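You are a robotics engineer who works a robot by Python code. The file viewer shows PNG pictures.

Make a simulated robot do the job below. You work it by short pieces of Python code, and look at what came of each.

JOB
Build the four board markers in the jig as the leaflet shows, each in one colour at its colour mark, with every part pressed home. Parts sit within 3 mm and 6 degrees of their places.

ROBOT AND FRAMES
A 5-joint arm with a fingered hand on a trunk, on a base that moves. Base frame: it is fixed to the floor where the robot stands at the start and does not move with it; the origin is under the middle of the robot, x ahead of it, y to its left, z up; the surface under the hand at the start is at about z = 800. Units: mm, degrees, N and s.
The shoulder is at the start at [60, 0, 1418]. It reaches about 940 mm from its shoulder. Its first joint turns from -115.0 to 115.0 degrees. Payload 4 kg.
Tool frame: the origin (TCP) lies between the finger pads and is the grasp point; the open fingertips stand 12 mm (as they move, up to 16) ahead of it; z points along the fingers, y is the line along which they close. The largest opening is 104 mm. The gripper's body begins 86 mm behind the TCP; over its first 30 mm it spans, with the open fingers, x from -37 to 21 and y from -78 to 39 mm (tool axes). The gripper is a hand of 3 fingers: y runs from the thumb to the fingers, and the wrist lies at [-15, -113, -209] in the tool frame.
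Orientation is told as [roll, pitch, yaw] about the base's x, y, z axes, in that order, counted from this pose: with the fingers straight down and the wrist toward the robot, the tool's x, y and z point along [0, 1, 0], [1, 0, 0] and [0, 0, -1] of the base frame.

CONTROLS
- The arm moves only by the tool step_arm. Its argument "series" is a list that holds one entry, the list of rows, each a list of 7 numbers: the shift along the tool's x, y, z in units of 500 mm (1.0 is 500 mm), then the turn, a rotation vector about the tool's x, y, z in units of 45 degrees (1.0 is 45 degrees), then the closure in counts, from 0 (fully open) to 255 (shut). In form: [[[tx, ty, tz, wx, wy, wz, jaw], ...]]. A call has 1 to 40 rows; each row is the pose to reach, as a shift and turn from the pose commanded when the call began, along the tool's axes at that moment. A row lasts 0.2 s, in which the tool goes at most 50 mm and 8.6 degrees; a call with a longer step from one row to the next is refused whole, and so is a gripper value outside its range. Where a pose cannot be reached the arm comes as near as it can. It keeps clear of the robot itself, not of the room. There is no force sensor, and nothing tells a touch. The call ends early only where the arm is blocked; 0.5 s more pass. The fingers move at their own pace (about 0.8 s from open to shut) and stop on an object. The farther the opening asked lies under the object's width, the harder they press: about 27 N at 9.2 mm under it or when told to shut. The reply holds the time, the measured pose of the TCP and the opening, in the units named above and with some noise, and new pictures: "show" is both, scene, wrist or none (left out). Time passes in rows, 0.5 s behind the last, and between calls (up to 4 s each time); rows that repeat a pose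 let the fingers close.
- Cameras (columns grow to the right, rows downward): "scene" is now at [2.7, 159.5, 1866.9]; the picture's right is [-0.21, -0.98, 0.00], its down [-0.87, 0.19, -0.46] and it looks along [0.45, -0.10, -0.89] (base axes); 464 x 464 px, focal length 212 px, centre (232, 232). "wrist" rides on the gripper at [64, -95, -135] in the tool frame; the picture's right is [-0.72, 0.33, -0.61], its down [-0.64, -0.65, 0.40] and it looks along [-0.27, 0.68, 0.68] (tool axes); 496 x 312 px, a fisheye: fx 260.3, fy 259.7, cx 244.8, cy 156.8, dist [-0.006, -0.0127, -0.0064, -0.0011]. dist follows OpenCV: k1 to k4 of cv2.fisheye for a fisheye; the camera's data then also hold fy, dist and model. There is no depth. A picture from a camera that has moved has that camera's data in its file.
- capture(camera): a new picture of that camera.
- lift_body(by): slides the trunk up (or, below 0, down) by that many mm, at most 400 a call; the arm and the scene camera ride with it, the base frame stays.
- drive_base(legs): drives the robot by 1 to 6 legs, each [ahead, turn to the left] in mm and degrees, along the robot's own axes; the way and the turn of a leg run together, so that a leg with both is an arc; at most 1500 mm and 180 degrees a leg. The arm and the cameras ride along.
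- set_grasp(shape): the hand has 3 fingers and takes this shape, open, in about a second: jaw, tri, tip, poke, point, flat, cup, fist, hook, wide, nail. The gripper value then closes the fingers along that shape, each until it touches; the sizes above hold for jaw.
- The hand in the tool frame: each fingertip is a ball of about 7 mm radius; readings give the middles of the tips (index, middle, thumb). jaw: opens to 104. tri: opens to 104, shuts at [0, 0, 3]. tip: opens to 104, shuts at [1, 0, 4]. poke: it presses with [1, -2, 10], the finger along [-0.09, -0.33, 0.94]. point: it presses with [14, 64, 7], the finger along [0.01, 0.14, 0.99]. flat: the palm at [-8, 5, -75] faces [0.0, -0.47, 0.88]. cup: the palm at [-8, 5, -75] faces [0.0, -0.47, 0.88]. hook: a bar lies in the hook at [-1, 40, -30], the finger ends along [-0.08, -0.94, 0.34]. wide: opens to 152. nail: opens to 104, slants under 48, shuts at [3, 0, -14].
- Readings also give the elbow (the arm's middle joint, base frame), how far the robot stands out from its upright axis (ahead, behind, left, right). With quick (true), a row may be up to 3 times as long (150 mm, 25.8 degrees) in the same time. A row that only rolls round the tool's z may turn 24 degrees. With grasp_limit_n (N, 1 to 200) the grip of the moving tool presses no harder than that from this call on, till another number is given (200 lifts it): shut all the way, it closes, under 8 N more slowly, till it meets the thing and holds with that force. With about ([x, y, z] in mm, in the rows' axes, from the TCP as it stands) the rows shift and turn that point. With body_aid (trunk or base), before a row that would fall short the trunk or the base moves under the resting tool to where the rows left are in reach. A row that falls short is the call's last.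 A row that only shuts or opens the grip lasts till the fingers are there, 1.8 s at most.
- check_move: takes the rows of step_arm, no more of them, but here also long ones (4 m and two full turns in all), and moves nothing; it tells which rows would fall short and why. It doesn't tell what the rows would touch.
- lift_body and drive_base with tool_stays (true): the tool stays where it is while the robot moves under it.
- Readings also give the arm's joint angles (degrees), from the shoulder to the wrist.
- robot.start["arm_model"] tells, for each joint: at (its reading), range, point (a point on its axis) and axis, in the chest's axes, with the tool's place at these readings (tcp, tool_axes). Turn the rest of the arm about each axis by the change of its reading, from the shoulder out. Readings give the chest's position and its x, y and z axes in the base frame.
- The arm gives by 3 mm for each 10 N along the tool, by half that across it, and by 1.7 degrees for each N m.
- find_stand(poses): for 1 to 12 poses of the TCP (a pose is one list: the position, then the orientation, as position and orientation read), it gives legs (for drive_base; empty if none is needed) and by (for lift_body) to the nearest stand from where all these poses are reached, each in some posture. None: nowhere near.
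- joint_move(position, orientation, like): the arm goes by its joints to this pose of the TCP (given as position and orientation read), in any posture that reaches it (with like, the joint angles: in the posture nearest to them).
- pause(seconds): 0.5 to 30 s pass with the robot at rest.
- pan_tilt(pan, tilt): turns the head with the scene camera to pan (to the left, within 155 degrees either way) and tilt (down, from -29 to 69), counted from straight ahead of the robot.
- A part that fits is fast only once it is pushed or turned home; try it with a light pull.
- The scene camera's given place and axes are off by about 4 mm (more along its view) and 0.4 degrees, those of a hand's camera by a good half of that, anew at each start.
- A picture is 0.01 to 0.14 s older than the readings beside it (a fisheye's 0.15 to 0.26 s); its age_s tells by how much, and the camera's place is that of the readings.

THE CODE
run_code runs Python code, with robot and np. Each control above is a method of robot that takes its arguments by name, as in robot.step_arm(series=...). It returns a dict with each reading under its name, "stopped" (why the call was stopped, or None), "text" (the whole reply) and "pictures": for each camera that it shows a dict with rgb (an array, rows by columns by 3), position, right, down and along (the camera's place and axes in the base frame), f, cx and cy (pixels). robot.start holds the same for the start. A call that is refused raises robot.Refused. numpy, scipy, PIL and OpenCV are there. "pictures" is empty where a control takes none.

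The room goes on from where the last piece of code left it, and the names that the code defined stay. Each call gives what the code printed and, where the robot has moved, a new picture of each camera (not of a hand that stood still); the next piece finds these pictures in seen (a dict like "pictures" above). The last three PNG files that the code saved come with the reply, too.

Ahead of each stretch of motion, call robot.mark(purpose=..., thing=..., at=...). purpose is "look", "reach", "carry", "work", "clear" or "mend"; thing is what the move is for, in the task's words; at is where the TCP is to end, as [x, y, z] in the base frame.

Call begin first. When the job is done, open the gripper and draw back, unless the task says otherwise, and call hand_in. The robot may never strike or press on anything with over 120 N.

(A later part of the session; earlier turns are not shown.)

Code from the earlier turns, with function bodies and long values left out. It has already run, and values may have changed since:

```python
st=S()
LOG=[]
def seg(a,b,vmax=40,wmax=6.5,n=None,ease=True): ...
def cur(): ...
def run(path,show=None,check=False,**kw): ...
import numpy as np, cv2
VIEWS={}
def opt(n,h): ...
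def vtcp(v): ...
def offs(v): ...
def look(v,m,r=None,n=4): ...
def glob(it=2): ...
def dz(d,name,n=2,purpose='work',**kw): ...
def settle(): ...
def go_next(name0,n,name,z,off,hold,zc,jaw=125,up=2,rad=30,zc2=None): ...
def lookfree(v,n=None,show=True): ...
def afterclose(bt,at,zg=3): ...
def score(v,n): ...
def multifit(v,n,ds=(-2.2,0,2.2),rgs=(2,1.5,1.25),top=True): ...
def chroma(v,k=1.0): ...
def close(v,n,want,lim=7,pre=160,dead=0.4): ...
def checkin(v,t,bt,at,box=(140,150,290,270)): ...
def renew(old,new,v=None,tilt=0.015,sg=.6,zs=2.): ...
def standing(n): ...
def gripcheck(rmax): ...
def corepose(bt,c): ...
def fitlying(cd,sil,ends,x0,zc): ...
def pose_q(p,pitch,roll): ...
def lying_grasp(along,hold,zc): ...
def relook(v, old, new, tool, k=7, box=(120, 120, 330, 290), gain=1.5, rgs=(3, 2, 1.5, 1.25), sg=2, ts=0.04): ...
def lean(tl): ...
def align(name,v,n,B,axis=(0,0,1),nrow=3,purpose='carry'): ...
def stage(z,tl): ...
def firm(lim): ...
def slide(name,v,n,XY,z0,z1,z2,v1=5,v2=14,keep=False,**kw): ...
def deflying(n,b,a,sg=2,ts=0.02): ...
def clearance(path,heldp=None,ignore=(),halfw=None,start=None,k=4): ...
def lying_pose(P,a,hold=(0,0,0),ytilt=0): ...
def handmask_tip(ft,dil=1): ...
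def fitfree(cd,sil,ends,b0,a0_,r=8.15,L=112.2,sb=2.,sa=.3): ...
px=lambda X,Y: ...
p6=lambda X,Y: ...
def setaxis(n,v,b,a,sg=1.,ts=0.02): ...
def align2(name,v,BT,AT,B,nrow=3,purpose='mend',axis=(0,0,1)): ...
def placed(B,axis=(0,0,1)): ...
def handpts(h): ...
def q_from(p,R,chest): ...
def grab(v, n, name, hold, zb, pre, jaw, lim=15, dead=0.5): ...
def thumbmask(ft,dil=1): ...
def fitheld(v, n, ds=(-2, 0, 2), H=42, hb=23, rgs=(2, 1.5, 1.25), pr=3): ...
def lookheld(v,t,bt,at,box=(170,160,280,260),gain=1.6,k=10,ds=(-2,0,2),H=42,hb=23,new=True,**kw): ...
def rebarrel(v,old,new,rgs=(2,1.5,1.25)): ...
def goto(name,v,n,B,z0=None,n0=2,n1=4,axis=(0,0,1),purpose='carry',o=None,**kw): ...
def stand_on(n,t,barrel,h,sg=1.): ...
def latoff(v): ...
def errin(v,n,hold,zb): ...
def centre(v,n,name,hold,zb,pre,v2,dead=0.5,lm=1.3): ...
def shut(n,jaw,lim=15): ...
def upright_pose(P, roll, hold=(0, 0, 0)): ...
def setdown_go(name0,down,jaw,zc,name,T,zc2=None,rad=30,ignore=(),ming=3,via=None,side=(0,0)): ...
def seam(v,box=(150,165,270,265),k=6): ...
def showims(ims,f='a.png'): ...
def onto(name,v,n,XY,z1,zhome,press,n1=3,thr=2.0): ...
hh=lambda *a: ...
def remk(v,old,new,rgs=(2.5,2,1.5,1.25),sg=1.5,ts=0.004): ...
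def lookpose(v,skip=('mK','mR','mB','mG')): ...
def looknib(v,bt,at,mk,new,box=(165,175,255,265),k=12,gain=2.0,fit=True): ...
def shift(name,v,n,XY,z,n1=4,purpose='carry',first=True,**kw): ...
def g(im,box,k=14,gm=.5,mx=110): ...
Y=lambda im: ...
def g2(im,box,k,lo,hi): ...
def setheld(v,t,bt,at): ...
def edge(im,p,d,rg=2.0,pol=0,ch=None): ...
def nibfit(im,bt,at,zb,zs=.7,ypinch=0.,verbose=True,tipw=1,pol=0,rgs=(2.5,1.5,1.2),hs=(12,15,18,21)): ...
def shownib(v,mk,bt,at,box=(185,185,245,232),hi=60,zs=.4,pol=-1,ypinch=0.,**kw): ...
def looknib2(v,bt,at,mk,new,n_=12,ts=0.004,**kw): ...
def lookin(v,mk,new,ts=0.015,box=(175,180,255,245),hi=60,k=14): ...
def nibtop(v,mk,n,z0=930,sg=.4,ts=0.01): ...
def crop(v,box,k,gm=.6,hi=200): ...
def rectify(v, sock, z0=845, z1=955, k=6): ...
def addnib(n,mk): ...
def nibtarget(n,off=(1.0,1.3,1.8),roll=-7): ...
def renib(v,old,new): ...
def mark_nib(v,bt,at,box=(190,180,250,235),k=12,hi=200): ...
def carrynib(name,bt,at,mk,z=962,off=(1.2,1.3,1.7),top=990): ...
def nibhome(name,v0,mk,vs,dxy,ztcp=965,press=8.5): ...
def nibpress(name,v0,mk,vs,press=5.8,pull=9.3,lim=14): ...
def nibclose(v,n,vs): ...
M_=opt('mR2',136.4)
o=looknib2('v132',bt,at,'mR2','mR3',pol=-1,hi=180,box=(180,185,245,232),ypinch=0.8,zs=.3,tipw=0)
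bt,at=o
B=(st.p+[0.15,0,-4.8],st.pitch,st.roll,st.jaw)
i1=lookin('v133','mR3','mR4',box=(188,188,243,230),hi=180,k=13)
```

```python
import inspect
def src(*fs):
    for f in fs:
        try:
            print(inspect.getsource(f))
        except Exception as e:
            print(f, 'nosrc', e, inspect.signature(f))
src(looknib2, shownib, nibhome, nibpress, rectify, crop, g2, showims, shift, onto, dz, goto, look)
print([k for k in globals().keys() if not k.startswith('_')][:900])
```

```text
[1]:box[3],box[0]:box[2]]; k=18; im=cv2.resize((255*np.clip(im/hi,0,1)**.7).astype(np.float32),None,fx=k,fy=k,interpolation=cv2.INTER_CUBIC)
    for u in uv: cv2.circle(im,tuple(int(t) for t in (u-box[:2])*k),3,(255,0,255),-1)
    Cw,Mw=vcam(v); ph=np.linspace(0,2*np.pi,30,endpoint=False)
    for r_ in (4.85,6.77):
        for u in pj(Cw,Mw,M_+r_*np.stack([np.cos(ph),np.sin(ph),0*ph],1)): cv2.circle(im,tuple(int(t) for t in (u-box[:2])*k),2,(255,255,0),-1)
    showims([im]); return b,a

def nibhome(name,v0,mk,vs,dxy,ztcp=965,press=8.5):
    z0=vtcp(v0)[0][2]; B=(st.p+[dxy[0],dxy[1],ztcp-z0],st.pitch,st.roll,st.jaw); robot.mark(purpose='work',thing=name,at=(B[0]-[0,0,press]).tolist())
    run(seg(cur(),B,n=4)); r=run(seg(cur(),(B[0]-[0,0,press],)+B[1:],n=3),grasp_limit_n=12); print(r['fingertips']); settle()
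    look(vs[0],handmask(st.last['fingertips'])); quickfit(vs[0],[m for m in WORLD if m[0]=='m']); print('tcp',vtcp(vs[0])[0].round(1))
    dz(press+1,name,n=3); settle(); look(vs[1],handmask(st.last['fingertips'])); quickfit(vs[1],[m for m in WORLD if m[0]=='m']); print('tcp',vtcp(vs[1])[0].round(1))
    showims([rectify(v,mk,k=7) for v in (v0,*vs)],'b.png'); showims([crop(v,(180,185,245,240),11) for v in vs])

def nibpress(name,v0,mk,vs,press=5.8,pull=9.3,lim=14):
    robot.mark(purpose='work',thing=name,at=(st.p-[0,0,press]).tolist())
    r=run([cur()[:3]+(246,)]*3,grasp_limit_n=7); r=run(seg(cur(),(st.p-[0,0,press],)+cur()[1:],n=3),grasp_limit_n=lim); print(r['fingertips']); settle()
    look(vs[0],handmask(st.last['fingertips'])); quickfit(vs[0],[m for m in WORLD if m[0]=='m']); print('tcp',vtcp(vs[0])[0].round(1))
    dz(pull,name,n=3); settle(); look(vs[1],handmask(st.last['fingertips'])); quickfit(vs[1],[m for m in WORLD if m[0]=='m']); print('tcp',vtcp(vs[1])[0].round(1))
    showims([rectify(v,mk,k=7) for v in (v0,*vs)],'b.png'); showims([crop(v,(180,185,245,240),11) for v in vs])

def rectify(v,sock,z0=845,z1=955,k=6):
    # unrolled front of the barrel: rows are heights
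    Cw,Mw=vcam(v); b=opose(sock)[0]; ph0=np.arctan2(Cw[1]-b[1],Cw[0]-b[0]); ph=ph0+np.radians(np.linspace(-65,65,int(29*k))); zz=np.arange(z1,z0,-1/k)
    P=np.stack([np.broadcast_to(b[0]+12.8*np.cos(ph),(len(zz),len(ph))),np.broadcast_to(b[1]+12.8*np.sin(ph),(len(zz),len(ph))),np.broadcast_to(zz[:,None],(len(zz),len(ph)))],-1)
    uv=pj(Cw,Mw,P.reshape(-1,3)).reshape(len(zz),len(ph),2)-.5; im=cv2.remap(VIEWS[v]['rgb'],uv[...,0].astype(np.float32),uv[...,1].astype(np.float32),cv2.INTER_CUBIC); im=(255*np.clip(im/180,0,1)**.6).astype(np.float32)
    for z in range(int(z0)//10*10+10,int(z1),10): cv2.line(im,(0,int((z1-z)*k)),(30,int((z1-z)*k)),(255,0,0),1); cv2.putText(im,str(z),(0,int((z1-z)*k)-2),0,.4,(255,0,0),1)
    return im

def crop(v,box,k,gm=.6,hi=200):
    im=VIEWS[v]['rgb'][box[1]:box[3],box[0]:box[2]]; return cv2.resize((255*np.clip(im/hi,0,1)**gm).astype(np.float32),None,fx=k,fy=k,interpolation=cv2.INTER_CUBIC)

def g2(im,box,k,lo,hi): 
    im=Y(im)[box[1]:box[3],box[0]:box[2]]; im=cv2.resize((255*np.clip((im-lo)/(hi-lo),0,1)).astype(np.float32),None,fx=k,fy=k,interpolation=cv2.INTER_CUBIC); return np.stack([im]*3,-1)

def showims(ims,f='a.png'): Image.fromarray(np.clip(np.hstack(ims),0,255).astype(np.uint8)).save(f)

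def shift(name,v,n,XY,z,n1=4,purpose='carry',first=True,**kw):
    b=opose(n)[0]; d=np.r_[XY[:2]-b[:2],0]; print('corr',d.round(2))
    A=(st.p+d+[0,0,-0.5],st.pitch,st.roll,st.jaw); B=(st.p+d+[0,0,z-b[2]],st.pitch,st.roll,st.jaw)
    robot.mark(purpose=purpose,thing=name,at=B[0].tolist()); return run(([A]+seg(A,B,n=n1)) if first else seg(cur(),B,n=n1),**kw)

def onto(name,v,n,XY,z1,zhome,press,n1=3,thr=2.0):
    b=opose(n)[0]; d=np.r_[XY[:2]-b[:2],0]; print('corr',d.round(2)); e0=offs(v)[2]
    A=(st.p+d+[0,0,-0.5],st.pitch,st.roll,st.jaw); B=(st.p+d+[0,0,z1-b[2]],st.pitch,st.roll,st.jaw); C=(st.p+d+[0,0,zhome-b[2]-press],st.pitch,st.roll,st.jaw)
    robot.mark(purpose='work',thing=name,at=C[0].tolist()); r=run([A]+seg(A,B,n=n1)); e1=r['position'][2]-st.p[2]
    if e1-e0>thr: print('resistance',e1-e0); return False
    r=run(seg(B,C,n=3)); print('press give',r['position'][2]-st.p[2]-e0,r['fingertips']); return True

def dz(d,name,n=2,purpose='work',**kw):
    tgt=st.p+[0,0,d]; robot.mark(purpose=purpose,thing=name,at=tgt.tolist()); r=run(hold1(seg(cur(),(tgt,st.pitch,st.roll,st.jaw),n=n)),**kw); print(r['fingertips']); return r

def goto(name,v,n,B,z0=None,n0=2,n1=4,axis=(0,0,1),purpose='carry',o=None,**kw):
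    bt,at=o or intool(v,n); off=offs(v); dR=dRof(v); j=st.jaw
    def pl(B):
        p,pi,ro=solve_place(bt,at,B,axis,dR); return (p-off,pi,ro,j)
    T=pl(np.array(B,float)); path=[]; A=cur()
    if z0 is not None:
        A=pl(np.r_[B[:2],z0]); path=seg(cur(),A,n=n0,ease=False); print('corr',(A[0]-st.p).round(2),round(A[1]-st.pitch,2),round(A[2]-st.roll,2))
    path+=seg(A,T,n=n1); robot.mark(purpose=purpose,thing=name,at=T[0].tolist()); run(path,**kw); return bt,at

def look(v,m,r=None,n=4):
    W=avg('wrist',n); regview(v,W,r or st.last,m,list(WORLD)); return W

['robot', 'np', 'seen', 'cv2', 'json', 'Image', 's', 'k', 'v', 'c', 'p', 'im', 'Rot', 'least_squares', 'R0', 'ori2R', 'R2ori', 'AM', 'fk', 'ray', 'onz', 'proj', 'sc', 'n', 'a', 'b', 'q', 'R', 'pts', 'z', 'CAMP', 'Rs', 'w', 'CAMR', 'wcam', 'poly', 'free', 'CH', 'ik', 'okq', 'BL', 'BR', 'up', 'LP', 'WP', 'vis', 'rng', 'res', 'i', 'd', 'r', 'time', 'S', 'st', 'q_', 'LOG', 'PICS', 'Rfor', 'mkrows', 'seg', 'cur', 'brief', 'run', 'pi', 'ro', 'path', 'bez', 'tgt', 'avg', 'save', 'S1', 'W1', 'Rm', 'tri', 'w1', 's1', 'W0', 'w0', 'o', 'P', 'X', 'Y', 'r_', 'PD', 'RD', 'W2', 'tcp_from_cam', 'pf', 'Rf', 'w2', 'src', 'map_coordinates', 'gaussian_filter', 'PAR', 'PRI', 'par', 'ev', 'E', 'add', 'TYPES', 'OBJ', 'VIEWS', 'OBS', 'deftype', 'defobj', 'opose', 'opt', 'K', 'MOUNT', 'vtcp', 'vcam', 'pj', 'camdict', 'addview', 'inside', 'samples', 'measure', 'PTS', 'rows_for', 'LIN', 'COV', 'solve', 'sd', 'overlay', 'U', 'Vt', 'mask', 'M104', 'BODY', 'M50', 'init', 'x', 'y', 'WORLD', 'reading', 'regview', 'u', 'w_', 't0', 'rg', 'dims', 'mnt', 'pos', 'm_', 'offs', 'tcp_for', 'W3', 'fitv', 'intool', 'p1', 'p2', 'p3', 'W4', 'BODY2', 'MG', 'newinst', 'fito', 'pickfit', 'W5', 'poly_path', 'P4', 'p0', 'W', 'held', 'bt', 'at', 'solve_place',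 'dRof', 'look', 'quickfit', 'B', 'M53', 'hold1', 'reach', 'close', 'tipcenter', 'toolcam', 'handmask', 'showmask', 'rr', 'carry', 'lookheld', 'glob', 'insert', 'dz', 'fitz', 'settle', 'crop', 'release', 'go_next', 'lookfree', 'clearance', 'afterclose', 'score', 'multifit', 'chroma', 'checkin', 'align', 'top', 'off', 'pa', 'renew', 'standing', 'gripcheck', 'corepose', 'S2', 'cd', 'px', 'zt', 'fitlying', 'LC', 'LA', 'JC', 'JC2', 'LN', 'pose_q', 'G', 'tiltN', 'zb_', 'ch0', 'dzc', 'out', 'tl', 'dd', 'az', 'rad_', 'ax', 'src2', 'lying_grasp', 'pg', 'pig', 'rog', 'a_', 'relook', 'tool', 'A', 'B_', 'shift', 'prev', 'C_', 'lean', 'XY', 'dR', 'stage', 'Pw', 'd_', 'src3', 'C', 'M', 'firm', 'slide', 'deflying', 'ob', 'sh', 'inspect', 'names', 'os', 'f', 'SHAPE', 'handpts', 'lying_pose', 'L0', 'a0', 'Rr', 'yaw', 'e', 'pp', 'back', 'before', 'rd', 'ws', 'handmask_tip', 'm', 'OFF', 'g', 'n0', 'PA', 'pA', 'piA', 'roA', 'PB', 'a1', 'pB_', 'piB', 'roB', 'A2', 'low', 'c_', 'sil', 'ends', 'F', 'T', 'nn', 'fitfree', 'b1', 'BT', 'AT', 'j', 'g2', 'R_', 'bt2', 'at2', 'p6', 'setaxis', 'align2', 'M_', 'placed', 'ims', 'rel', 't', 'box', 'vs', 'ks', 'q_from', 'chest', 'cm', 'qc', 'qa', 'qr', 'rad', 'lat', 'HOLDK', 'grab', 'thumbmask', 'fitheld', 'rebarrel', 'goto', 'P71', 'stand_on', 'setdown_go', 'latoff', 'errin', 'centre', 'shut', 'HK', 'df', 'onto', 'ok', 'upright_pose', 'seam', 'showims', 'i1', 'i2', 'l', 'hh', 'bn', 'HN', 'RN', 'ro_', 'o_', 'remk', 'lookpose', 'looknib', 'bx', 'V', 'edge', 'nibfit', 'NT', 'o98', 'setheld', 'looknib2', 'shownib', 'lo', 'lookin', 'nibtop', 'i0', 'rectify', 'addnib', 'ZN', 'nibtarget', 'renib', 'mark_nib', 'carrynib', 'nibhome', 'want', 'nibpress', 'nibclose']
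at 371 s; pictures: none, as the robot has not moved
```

```python
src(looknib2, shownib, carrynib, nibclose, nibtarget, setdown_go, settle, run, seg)
for v in list(VIEWS)[-40:]:
    try: print(v, vtcp(v)[0].round(1))
    except Exception as e: print(v,e)
showims([crop(v,(185,180,245,240),11) for v in ('v131','v132','v133')])
```

```text
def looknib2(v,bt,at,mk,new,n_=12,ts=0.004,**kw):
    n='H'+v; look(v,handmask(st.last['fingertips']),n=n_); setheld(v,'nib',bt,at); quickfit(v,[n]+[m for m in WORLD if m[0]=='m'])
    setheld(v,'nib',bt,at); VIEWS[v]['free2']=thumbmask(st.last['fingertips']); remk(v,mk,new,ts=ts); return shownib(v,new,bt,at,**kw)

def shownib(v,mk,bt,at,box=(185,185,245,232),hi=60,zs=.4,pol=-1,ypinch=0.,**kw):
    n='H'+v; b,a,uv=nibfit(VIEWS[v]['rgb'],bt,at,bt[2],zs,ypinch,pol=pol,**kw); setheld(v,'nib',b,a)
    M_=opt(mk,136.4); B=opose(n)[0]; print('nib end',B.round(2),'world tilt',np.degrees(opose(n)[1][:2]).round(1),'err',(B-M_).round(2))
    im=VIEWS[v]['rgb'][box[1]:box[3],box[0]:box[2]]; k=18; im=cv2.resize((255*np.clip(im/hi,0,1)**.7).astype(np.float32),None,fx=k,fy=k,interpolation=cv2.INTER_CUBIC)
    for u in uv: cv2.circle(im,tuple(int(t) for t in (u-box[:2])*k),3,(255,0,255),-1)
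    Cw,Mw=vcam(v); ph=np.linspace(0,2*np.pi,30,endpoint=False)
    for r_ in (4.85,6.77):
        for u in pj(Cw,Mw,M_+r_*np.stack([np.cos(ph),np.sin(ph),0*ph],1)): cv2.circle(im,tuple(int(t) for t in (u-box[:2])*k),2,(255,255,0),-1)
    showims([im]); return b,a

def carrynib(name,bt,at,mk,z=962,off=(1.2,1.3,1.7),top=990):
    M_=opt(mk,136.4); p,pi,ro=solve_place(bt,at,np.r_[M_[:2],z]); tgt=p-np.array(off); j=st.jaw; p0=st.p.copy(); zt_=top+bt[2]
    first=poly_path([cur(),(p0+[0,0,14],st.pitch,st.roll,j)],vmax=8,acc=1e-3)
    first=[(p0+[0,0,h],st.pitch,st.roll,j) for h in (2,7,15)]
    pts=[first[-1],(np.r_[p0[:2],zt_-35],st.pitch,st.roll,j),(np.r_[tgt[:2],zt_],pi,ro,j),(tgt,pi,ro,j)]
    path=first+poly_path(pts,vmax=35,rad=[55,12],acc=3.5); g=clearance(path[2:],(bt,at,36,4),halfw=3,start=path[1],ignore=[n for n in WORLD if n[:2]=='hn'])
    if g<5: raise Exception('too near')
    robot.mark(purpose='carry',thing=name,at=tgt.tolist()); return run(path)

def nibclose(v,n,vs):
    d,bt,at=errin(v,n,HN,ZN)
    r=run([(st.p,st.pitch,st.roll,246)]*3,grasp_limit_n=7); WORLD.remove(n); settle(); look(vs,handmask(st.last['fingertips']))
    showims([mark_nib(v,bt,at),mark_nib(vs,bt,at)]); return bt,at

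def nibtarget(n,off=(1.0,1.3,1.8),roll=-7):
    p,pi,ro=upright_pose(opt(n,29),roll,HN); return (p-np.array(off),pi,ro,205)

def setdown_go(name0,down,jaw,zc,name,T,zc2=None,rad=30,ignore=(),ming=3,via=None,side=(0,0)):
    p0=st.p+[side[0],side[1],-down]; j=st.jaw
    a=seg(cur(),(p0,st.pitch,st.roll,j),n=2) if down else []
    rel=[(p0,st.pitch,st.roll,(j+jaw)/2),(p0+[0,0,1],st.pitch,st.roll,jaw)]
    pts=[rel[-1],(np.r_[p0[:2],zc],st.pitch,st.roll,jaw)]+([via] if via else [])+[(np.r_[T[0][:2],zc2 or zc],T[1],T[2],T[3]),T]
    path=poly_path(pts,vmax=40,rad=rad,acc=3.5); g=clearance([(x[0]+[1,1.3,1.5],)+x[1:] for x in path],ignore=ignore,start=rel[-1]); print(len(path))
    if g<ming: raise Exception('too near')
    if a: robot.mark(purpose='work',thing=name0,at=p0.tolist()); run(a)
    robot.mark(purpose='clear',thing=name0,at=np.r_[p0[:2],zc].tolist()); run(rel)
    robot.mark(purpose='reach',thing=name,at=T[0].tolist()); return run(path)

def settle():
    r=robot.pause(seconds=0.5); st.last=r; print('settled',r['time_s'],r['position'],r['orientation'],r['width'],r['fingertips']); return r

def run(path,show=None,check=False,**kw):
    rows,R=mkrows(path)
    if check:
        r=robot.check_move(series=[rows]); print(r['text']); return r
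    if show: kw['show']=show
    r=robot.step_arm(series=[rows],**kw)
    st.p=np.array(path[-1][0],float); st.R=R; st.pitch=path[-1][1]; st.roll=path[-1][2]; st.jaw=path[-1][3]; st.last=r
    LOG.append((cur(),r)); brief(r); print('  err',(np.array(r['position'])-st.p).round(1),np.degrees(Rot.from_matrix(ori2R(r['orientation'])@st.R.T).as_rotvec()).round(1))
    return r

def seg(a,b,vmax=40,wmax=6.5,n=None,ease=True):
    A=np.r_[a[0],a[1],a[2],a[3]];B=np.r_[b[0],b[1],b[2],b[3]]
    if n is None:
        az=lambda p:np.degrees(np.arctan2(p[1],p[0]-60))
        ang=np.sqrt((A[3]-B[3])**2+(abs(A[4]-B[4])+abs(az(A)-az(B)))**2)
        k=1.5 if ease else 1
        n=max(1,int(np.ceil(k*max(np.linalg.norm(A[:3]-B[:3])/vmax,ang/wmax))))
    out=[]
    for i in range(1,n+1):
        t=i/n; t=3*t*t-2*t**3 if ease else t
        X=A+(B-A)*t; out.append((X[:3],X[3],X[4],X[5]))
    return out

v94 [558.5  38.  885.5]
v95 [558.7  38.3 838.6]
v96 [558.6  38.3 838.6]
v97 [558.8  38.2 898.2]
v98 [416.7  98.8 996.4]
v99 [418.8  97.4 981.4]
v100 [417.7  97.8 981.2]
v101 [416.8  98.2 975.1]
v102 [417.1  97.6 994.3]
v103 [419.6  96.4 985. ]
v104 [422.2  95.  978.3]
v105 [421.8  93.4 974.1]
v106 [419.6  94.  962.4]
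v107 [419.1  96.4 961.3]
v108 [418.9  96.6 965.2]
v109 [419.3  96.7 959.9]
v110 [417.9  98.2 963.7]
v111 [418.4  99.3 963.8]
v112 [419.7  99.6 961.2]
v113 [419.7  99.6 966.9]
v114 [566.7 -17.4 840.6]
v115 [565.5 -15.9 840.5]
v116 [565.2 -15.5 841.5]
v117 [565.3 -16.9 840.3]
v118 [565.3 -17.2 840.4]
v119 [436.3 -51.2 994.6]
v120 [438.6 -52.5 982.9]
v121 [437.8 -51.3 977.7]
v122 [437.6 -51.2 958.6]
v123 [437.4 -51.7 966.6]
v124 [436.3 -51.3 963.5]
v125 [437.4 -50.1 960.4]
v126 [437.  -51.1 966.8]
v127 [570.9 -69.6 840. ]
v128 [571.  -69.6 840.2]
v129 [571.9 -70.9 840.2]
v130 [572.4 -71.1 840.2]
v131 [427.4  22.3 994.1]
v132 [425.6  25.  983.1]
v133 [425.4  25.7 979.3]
at 371 s; pictures: a.png
```

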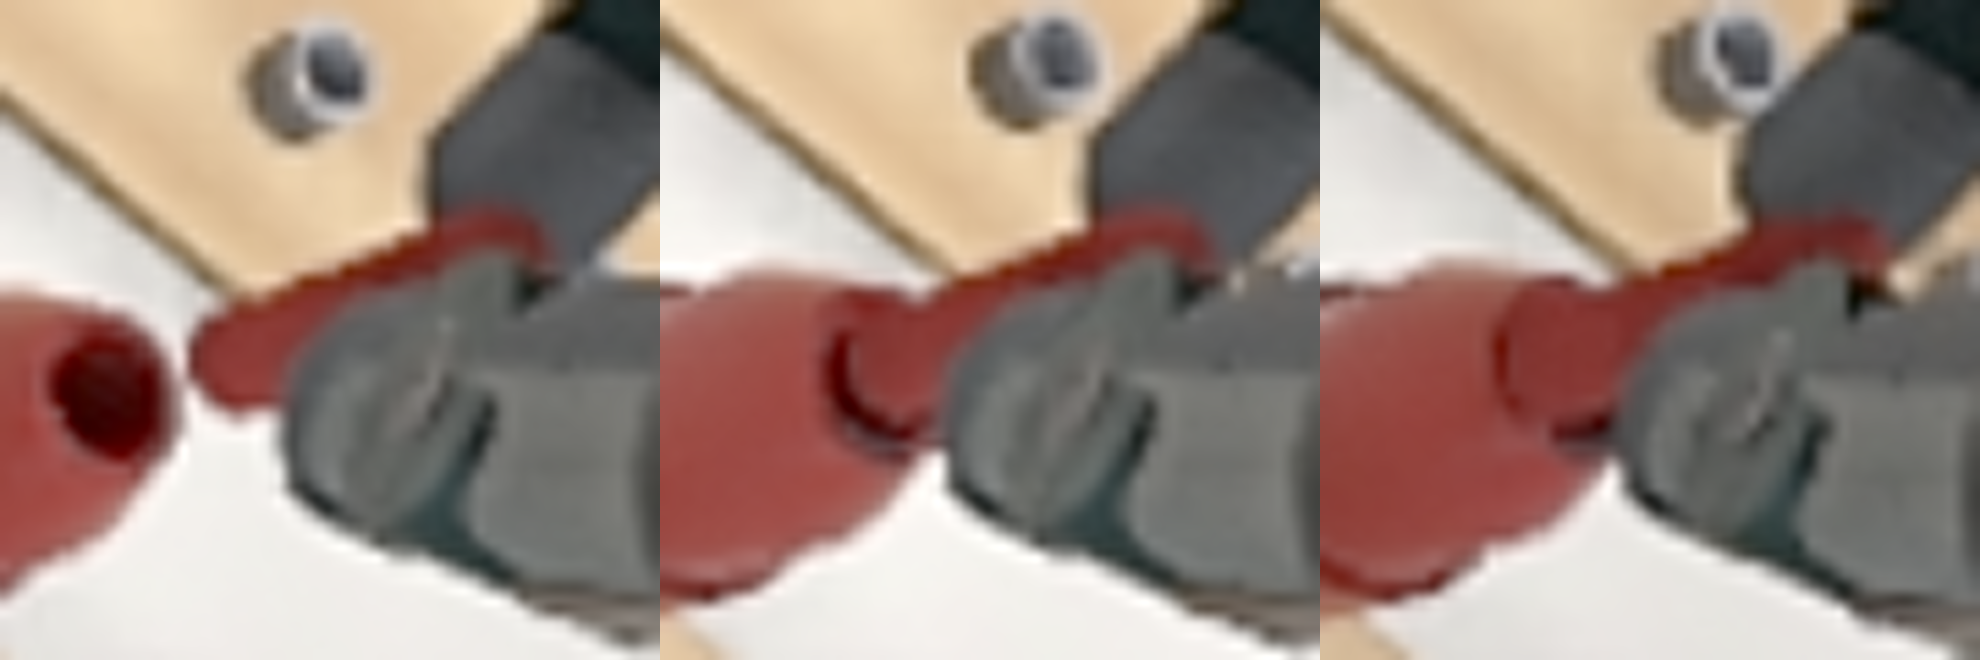

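```python
def cr2(v,box,k,lo,hi,ch):
    im=VIEWS[v]['rgb'][box[1]:box[3],box[0]:box[2],ch]; im=cv2.resize((255*np.clip((im-lo)/(hi-lo),0,1)).astype(np.float32),None,fx=k,fy=k,interpolation=cv2.INTER_CUBIC); return np.stack([im]*3,-1)
bx=(190,192,245,232)
showims([cr2(v,bx,12,10,130,0) for v in ('v131','v132','v133')],'a.png')
showims([crop(v,bx,12) for v in ('v119','v120','v121')],'b.png')
print(st.last['fingertips'], st.last['width'], st.last['position'], st.p)
for c_,r_ in LOG[-5:]: print(c_, r_['position'], r_['fingertips'], r_['width'])
```

```text
[[1.0, 9.3, 3.5], [-7.5, -2.8, -56.8], [0.6, -9.0, 3.3]] 6.0 [426.0, 25.7, 979.8] [424.81188193  24.05594216 976.8591241 ]
(array([572.7501698 , -72.17787281, 839.42247691]), np.float64(142.79301828652092), np.float64(-7.0), 205) [572.2, -71.1, 839.1] [[-0.3, 17.3, 4.9], [-7.6, -4.1, -48.0], [0.7, -18.0, 2.6]] 20.2
(array([572.7501698 , -72.17787281, 839.42247691]), np.float64(142.79301828652092), np.float64(-7.0), 246) [572.1, -71.1, 839.1] [[0.2, 9.5, 3.8], [-7.6, -4.1, -48.0], [-0.2, -10.0, 2.7]] 5.4
(array([426.40862108,  22.29160756, 992.21898062]), np.float64(142.70035245787383), np.float64(-6.622701787573099), np.float64(246.0)) [427.0, 22.2, 993.7] [[0.7, 9.3, 4.4], [-8.7, -3.6, -58.0], [0.3, -8.4, 2.9]] 5.6
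(array([424.66188193,  24.05594216, 981.6591241 ]), np.float64(142.70035245787383), np.float64(-6.622701787573099), np.float64(246.0)) [425.8, 25.2, 982.6] [[0.9, 10.5, 2.5], [-7.8, -2.8, -54.1], [1.2, -10.4, 1.8]] 5.8
(array([424.81188193,  24.05594216, 976.8591241 ]), np.float64(142.70035245787383), np.float64(-6.622701787573099), np.float64(246.0)) [426.1, 25.6, 980.0] [[0.9, 10.5, 2.5], [-7.8, -2.8, -54.1], [-0.2, -10.7, 2.3]] 5.6
at 371 s; pictures: a.png, b.png
```

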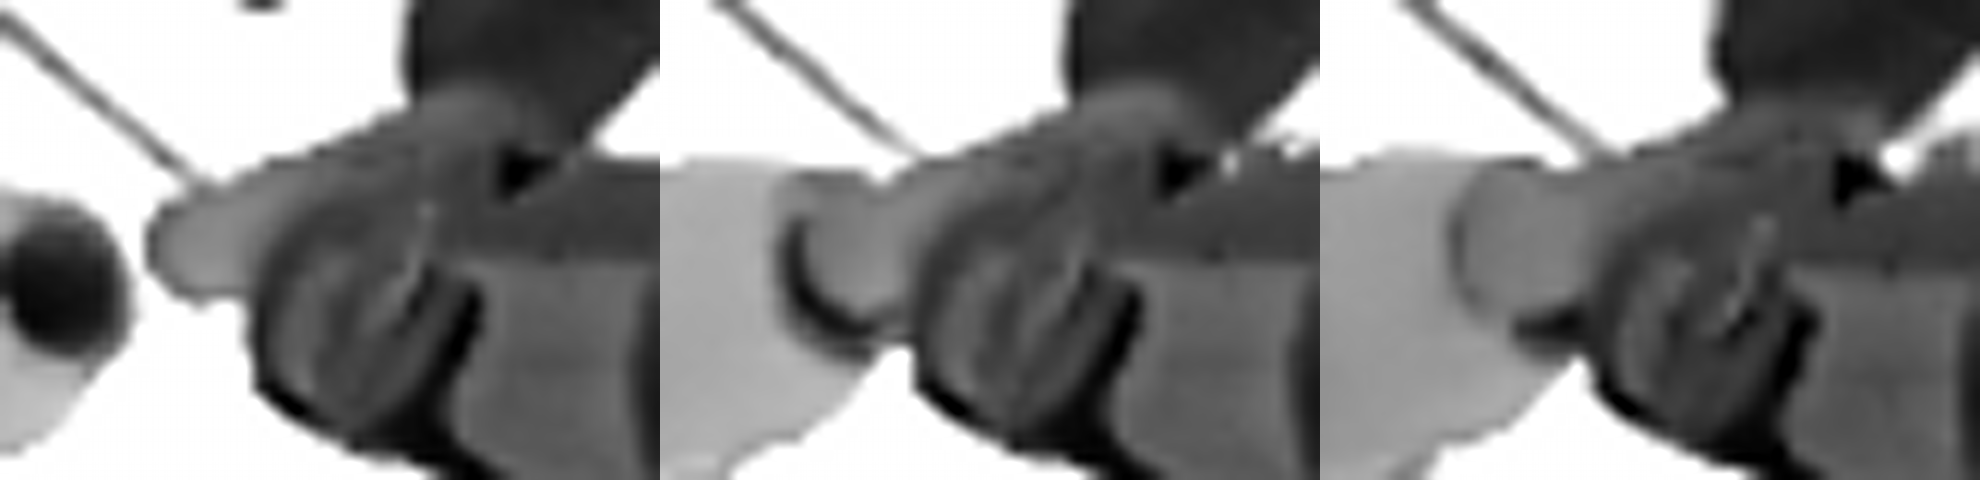

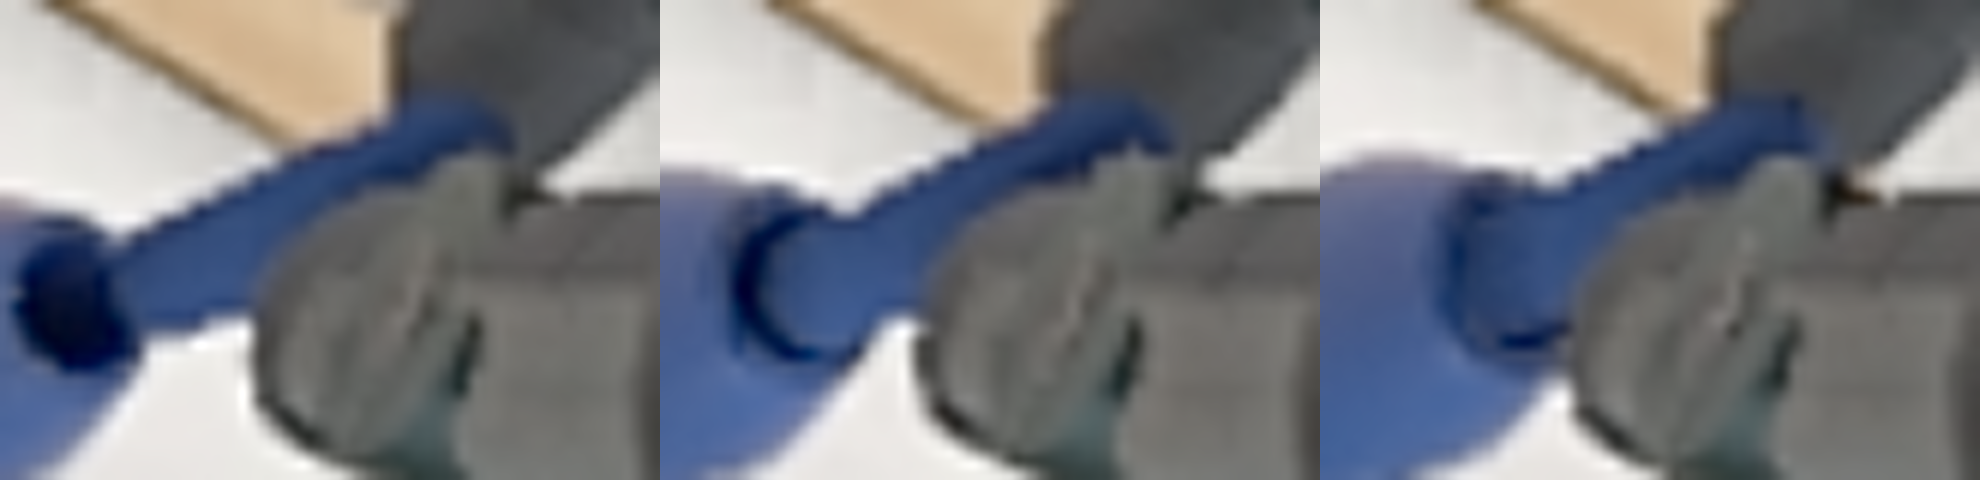

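```python
print(bt,at)
tgt=st.p+[0,-1.4,4.6]; robot.mark(purpose='mend',thing='red nib',at=tgt.tolist())
run([(st.p+[0,-0.3,3.2],st.pitch,st.roll,st.jaw),(tgt,st.pitch,st.roll,st.jaw)]); settle()
bt,at=looknib2('v134',bt,at,'mR4','mR5',pol=-1,tipw=0,ypinch=0.5,hi=200)
print(vtcp('v134')[0],offs('v134'),bt,at,opt('mR5',136.4))
showims([cr2(v,bx,12,10,160,0) for v in ('v132','v133','v134')],'b.png')
```

```text
[ 1.8788946   1.01855382 32.00813329] [-0.04233661 -0.00795373 -0.99907174]
{'time_s': 372.0, 'position': [424.2, 23.1, 982.2], 'orientation': [-4.0, -0.1, 6.5], 'width': 5.2, 'joint angles': [-1.5, 61.4, 0.0, 120.5, 0.0, -39.2, -6.4], 'chest position': [-88.7, -0.1, 1417.9], 'stopped': None}
  err [-0.6  0.4  0.7] [-0.   0.  -0.2]
settled 372.5 [424.3, 23.1, 982.2] [-4.0, -0.1, 6.5] 4.0 [[0.8, 10.1, 4.1], [-8.7, -2.7, -57.0], [0.4, -9.7, 2.7]]
{'v134': 0.22}
v134 dpose [0.25, 0.01, 0.16] [-0.02 -0.04 -0.02] offs [0.82 0.48 1.01]
mR5 [427.   24.3 812.6] [-0.   0.1] 0.41 0.29
mR5 top [426.98  24.47 948.99]
res [ 0.1  0.2 -0.1 -0.1 -0.3  0.4 -0.  -0.4  0.1  0.1 -0.   0.   0.  -0. ] base [ 2.25  0.41 32.02] tilt [-4.   0.1] pinch [0.24 0.48]
nib end [426.12  23.3  950.37] world tilt [-0.  -0.2] err [-0.86 -1.17  1.38]
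[425.63151201  23.13651971 982.4680208 ] [0.81963008 0.48057755 1.0088967 ] [ 2.2477828   0.41291807 32.01968621] [-0.06972455  0.00240608 -0.99756338] [426.98175716  24.46791601 948.99197006]
at 372 s; pictures: scene, wrist, a.png, b.png
```

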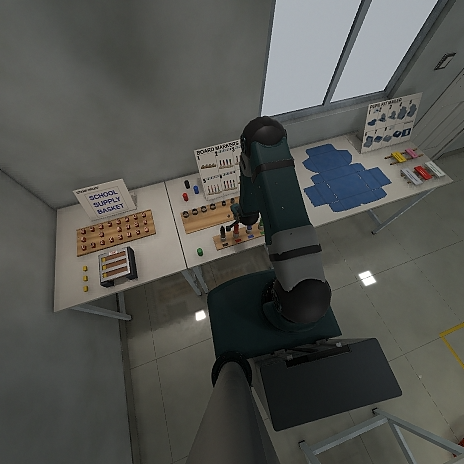

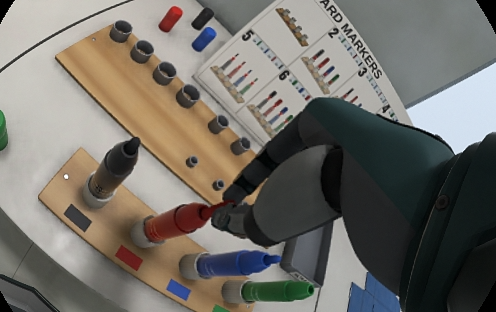

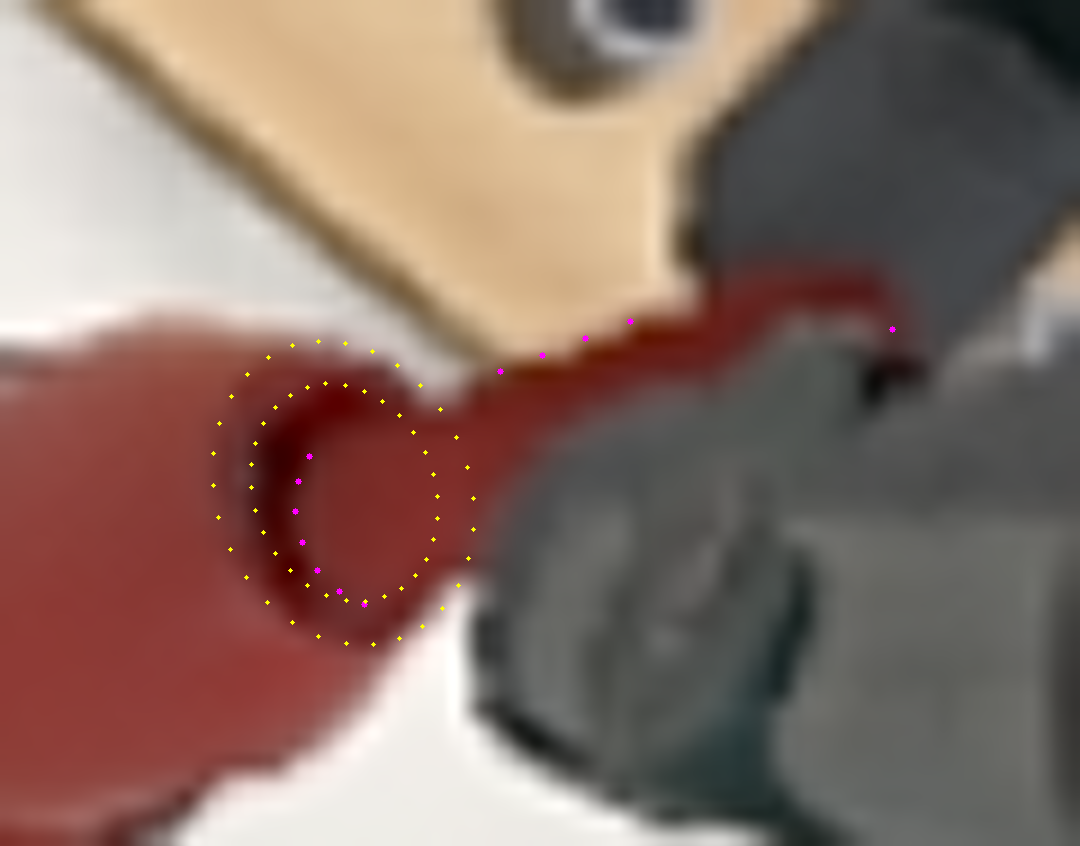

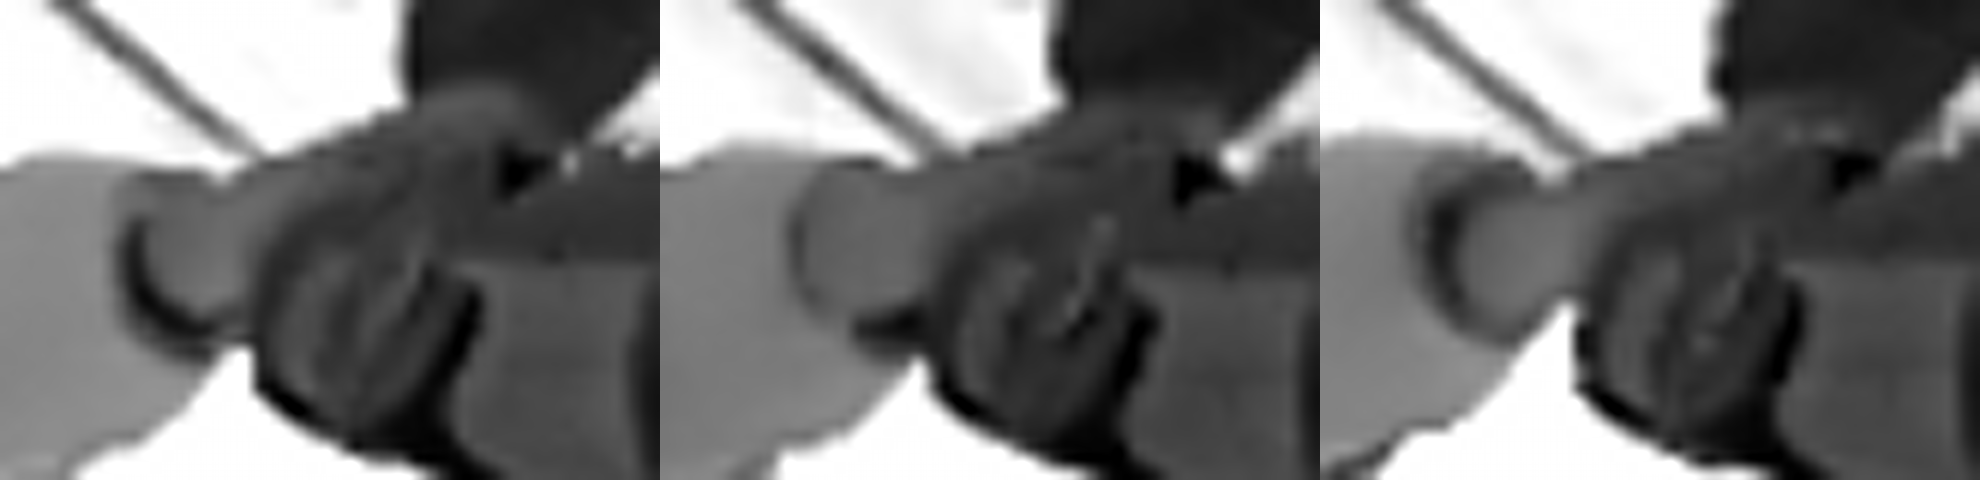

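```python
tgt=st.p+[0.7,0.9,-0.2]; robot.mark(purpose='mend',thing='red nib',at=tgt.tolist())
run([(tgt,st.pitch,st.roll,st.jaw)]); settle()
bt,at=looknib2('v135',bt,at,'mR5','mR6',pol=-1,tipw=0,ypinch=0.5,hi=200)
print(vtcp('v135')[0],offs('v135'),bt,at,opt('mR6',136.4))
showims([cr2(v,bx,12,10,160,0) for v in ('v132','v134','v135')],'b.png')
```

```text
{'time_s': 373.2, 'position': [424.3, 23.0, 982.2], 'orientation': [-4.0, -0.1, 6.5], 'width': 5.1, 'joint angles': [-1.5, 61.4, 0.0, 120.5, 0.0, -39.2, -6.4], 'chest position': [-88.7, -0.2, 1417.9], 'stopped': None}
  err [-1.2 -0.6  0.9] [-0.   0.  -0.3]
settled 373.7 [424.3, 23.1, 982.2] [-4.0, -0.1, 6.5] 4.2 [[1.2, 9.1, 3.7], [-8.3, -2.6, -57.2], [0.4, -9.7, 2.7]]
{'v135': 0.22}
v135 dpose [0.26, 0.06, 0.13] [-0.01 -0.05 -0.02] offs [ 0.13 -0.4   1.18]
mR6 [427.   24.4 812.6] [-0.  0.] 0.41 0.3
mR6 top [426.9   24.41 948.99]
res [ 0.   0.2  0.1 -0.1 -0.4  0.2 -0.  -0.7  0.1  0.   0.   0.   0.  -0. ] base [ 2.44 -0.22 32.03] tilt [-4.3  1.4] pinch [0.29 0.49]
nib end [425.48  23.44 950.32] world tilt [ 1.3 -0.3] err [-1.41 -0.97  1.33]
[425.64158451  23.15331352 982.43899006] [ 0.12970258 -0.40262864  1.17986596] [ 2.44360932 -0.22010002 32.02647931] [-0.074584    0.02449194 -0.99691392] [426.89888816  24.412733   948.99198987]
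at 374 s; pictures: scene, wrist, a.png, b.png
```

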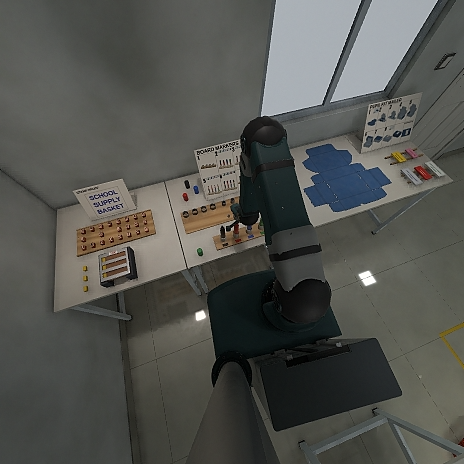

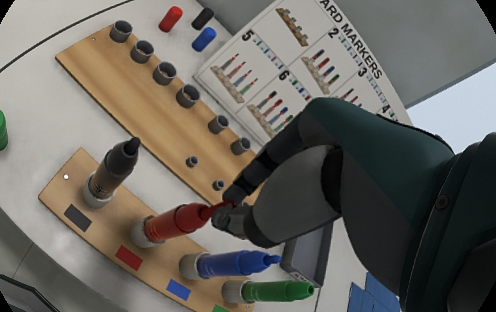

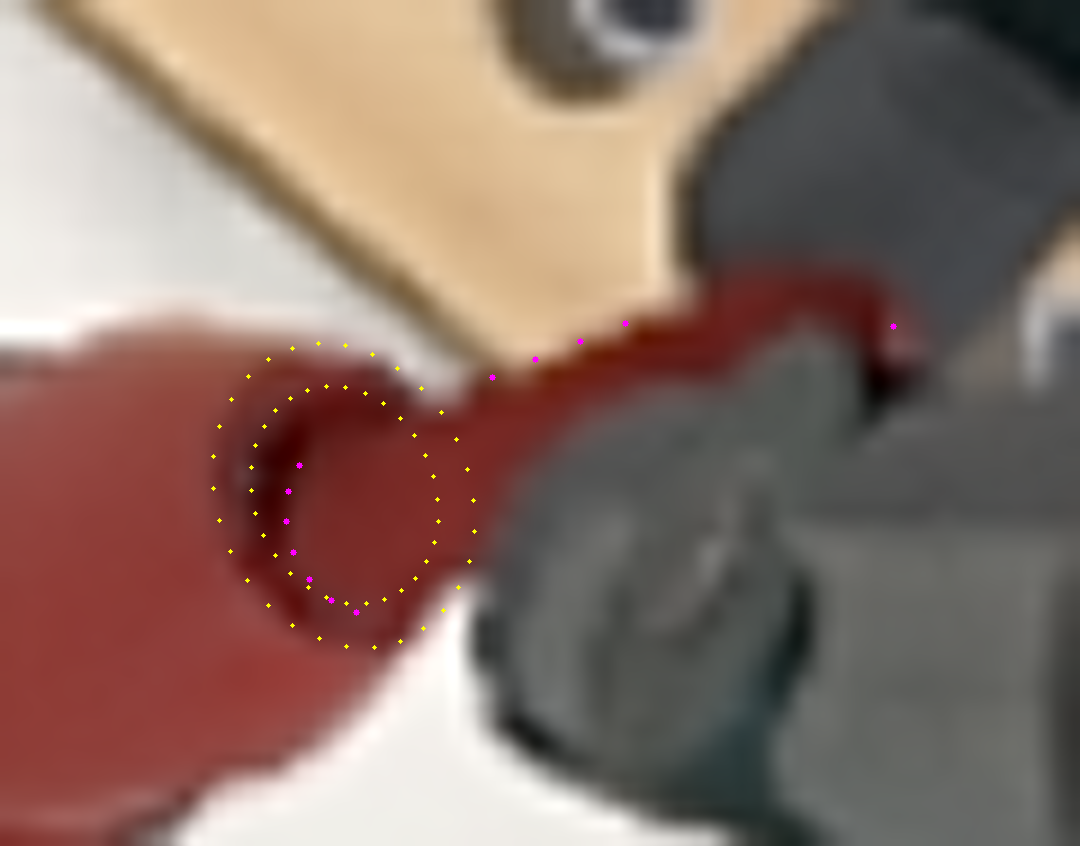

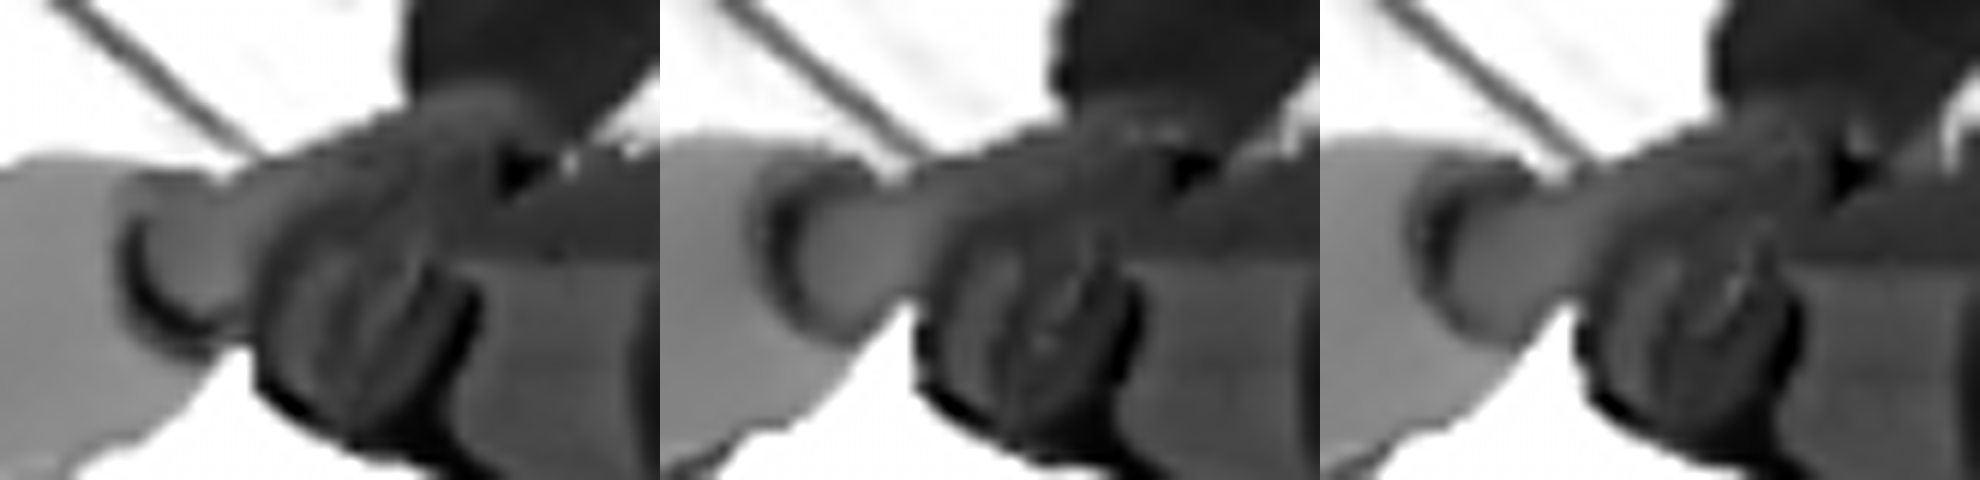

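```python
tgt=st.p+[0.4,0.6,0.0]; robot.mark(purpose='mend',thing='red nib',at=tgt.tolist())
run([(tgt,st.pitch,st.roll,st.jaw)]); settle()
bt,at=looknib2('v136',bt,at,'mR6','mR7',pol=-1,tipw=0,ypinch=0.3,hi=200)
print(vtcp('v136')[0],offs('v136'),bt,at,opt('mR7',136.4))
showims([cr2(v,bx,12,10,160,0) for v in ('v132','v135','v136')],'b.png')
```

```text
{'time_s': 374.4, 'position': [427.2, 24.5, 981.7], 'orientation': [-3.8, -0.1, 6.6], 'width': 5.3, 'joint angles': [-1.7, 61.5, 0.0, 120.3, 0.0, -39.1, -6.3], 'chest position': [-88.7, -0.2, 1417.9], 'stopped': None}
  err [1.3 0.3 0.4] [ 0.2  0.  -0.3]
settled 374.9 [427.2, 24.5, 981.7] [-3.8, -0.1, 6.6] 6.0 [[1.2, 9.1, 3.7], [-9.4, -4.1, -53.2], [0.4, -9.7, 2.7]]
{'v136': 0.21}
v136 dpose [-0.07, -0.22, 0.09] [-0.05 -0.06 -0.05] offs [0.84 0.56 1.06]
mR7 [427.2  24.5 812.6] [ 0. -0.] 0.41 0.31
mR7 top [427.24  24.37 948.99]
res [ 0.7  0.1 -0.3 -0.1 -0.   0.   0.2 -0.3  0.1  0.1 -0.1 -0.   0.  -0. ] base [ 1.89  0.22 32.05] tilt [-1.1  0.1] pinch [1.34 0.27]
nib end [427.07  24.55 950.22] world tilt [-0.3  2.6] err [-0.17  0.19  1.22]
[426.74956472  24.71900762 982.32150741] [0.83768279 0.56306546 1.06238331] [ 1.88602336  0.21812012 32.05129392] [-0.01898808  0.00186053 -0.99981798] [427.23724124  24.3658323  948.9919827 ]
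at 375 s; pictures: scene, wrist, a.png, b.png
```

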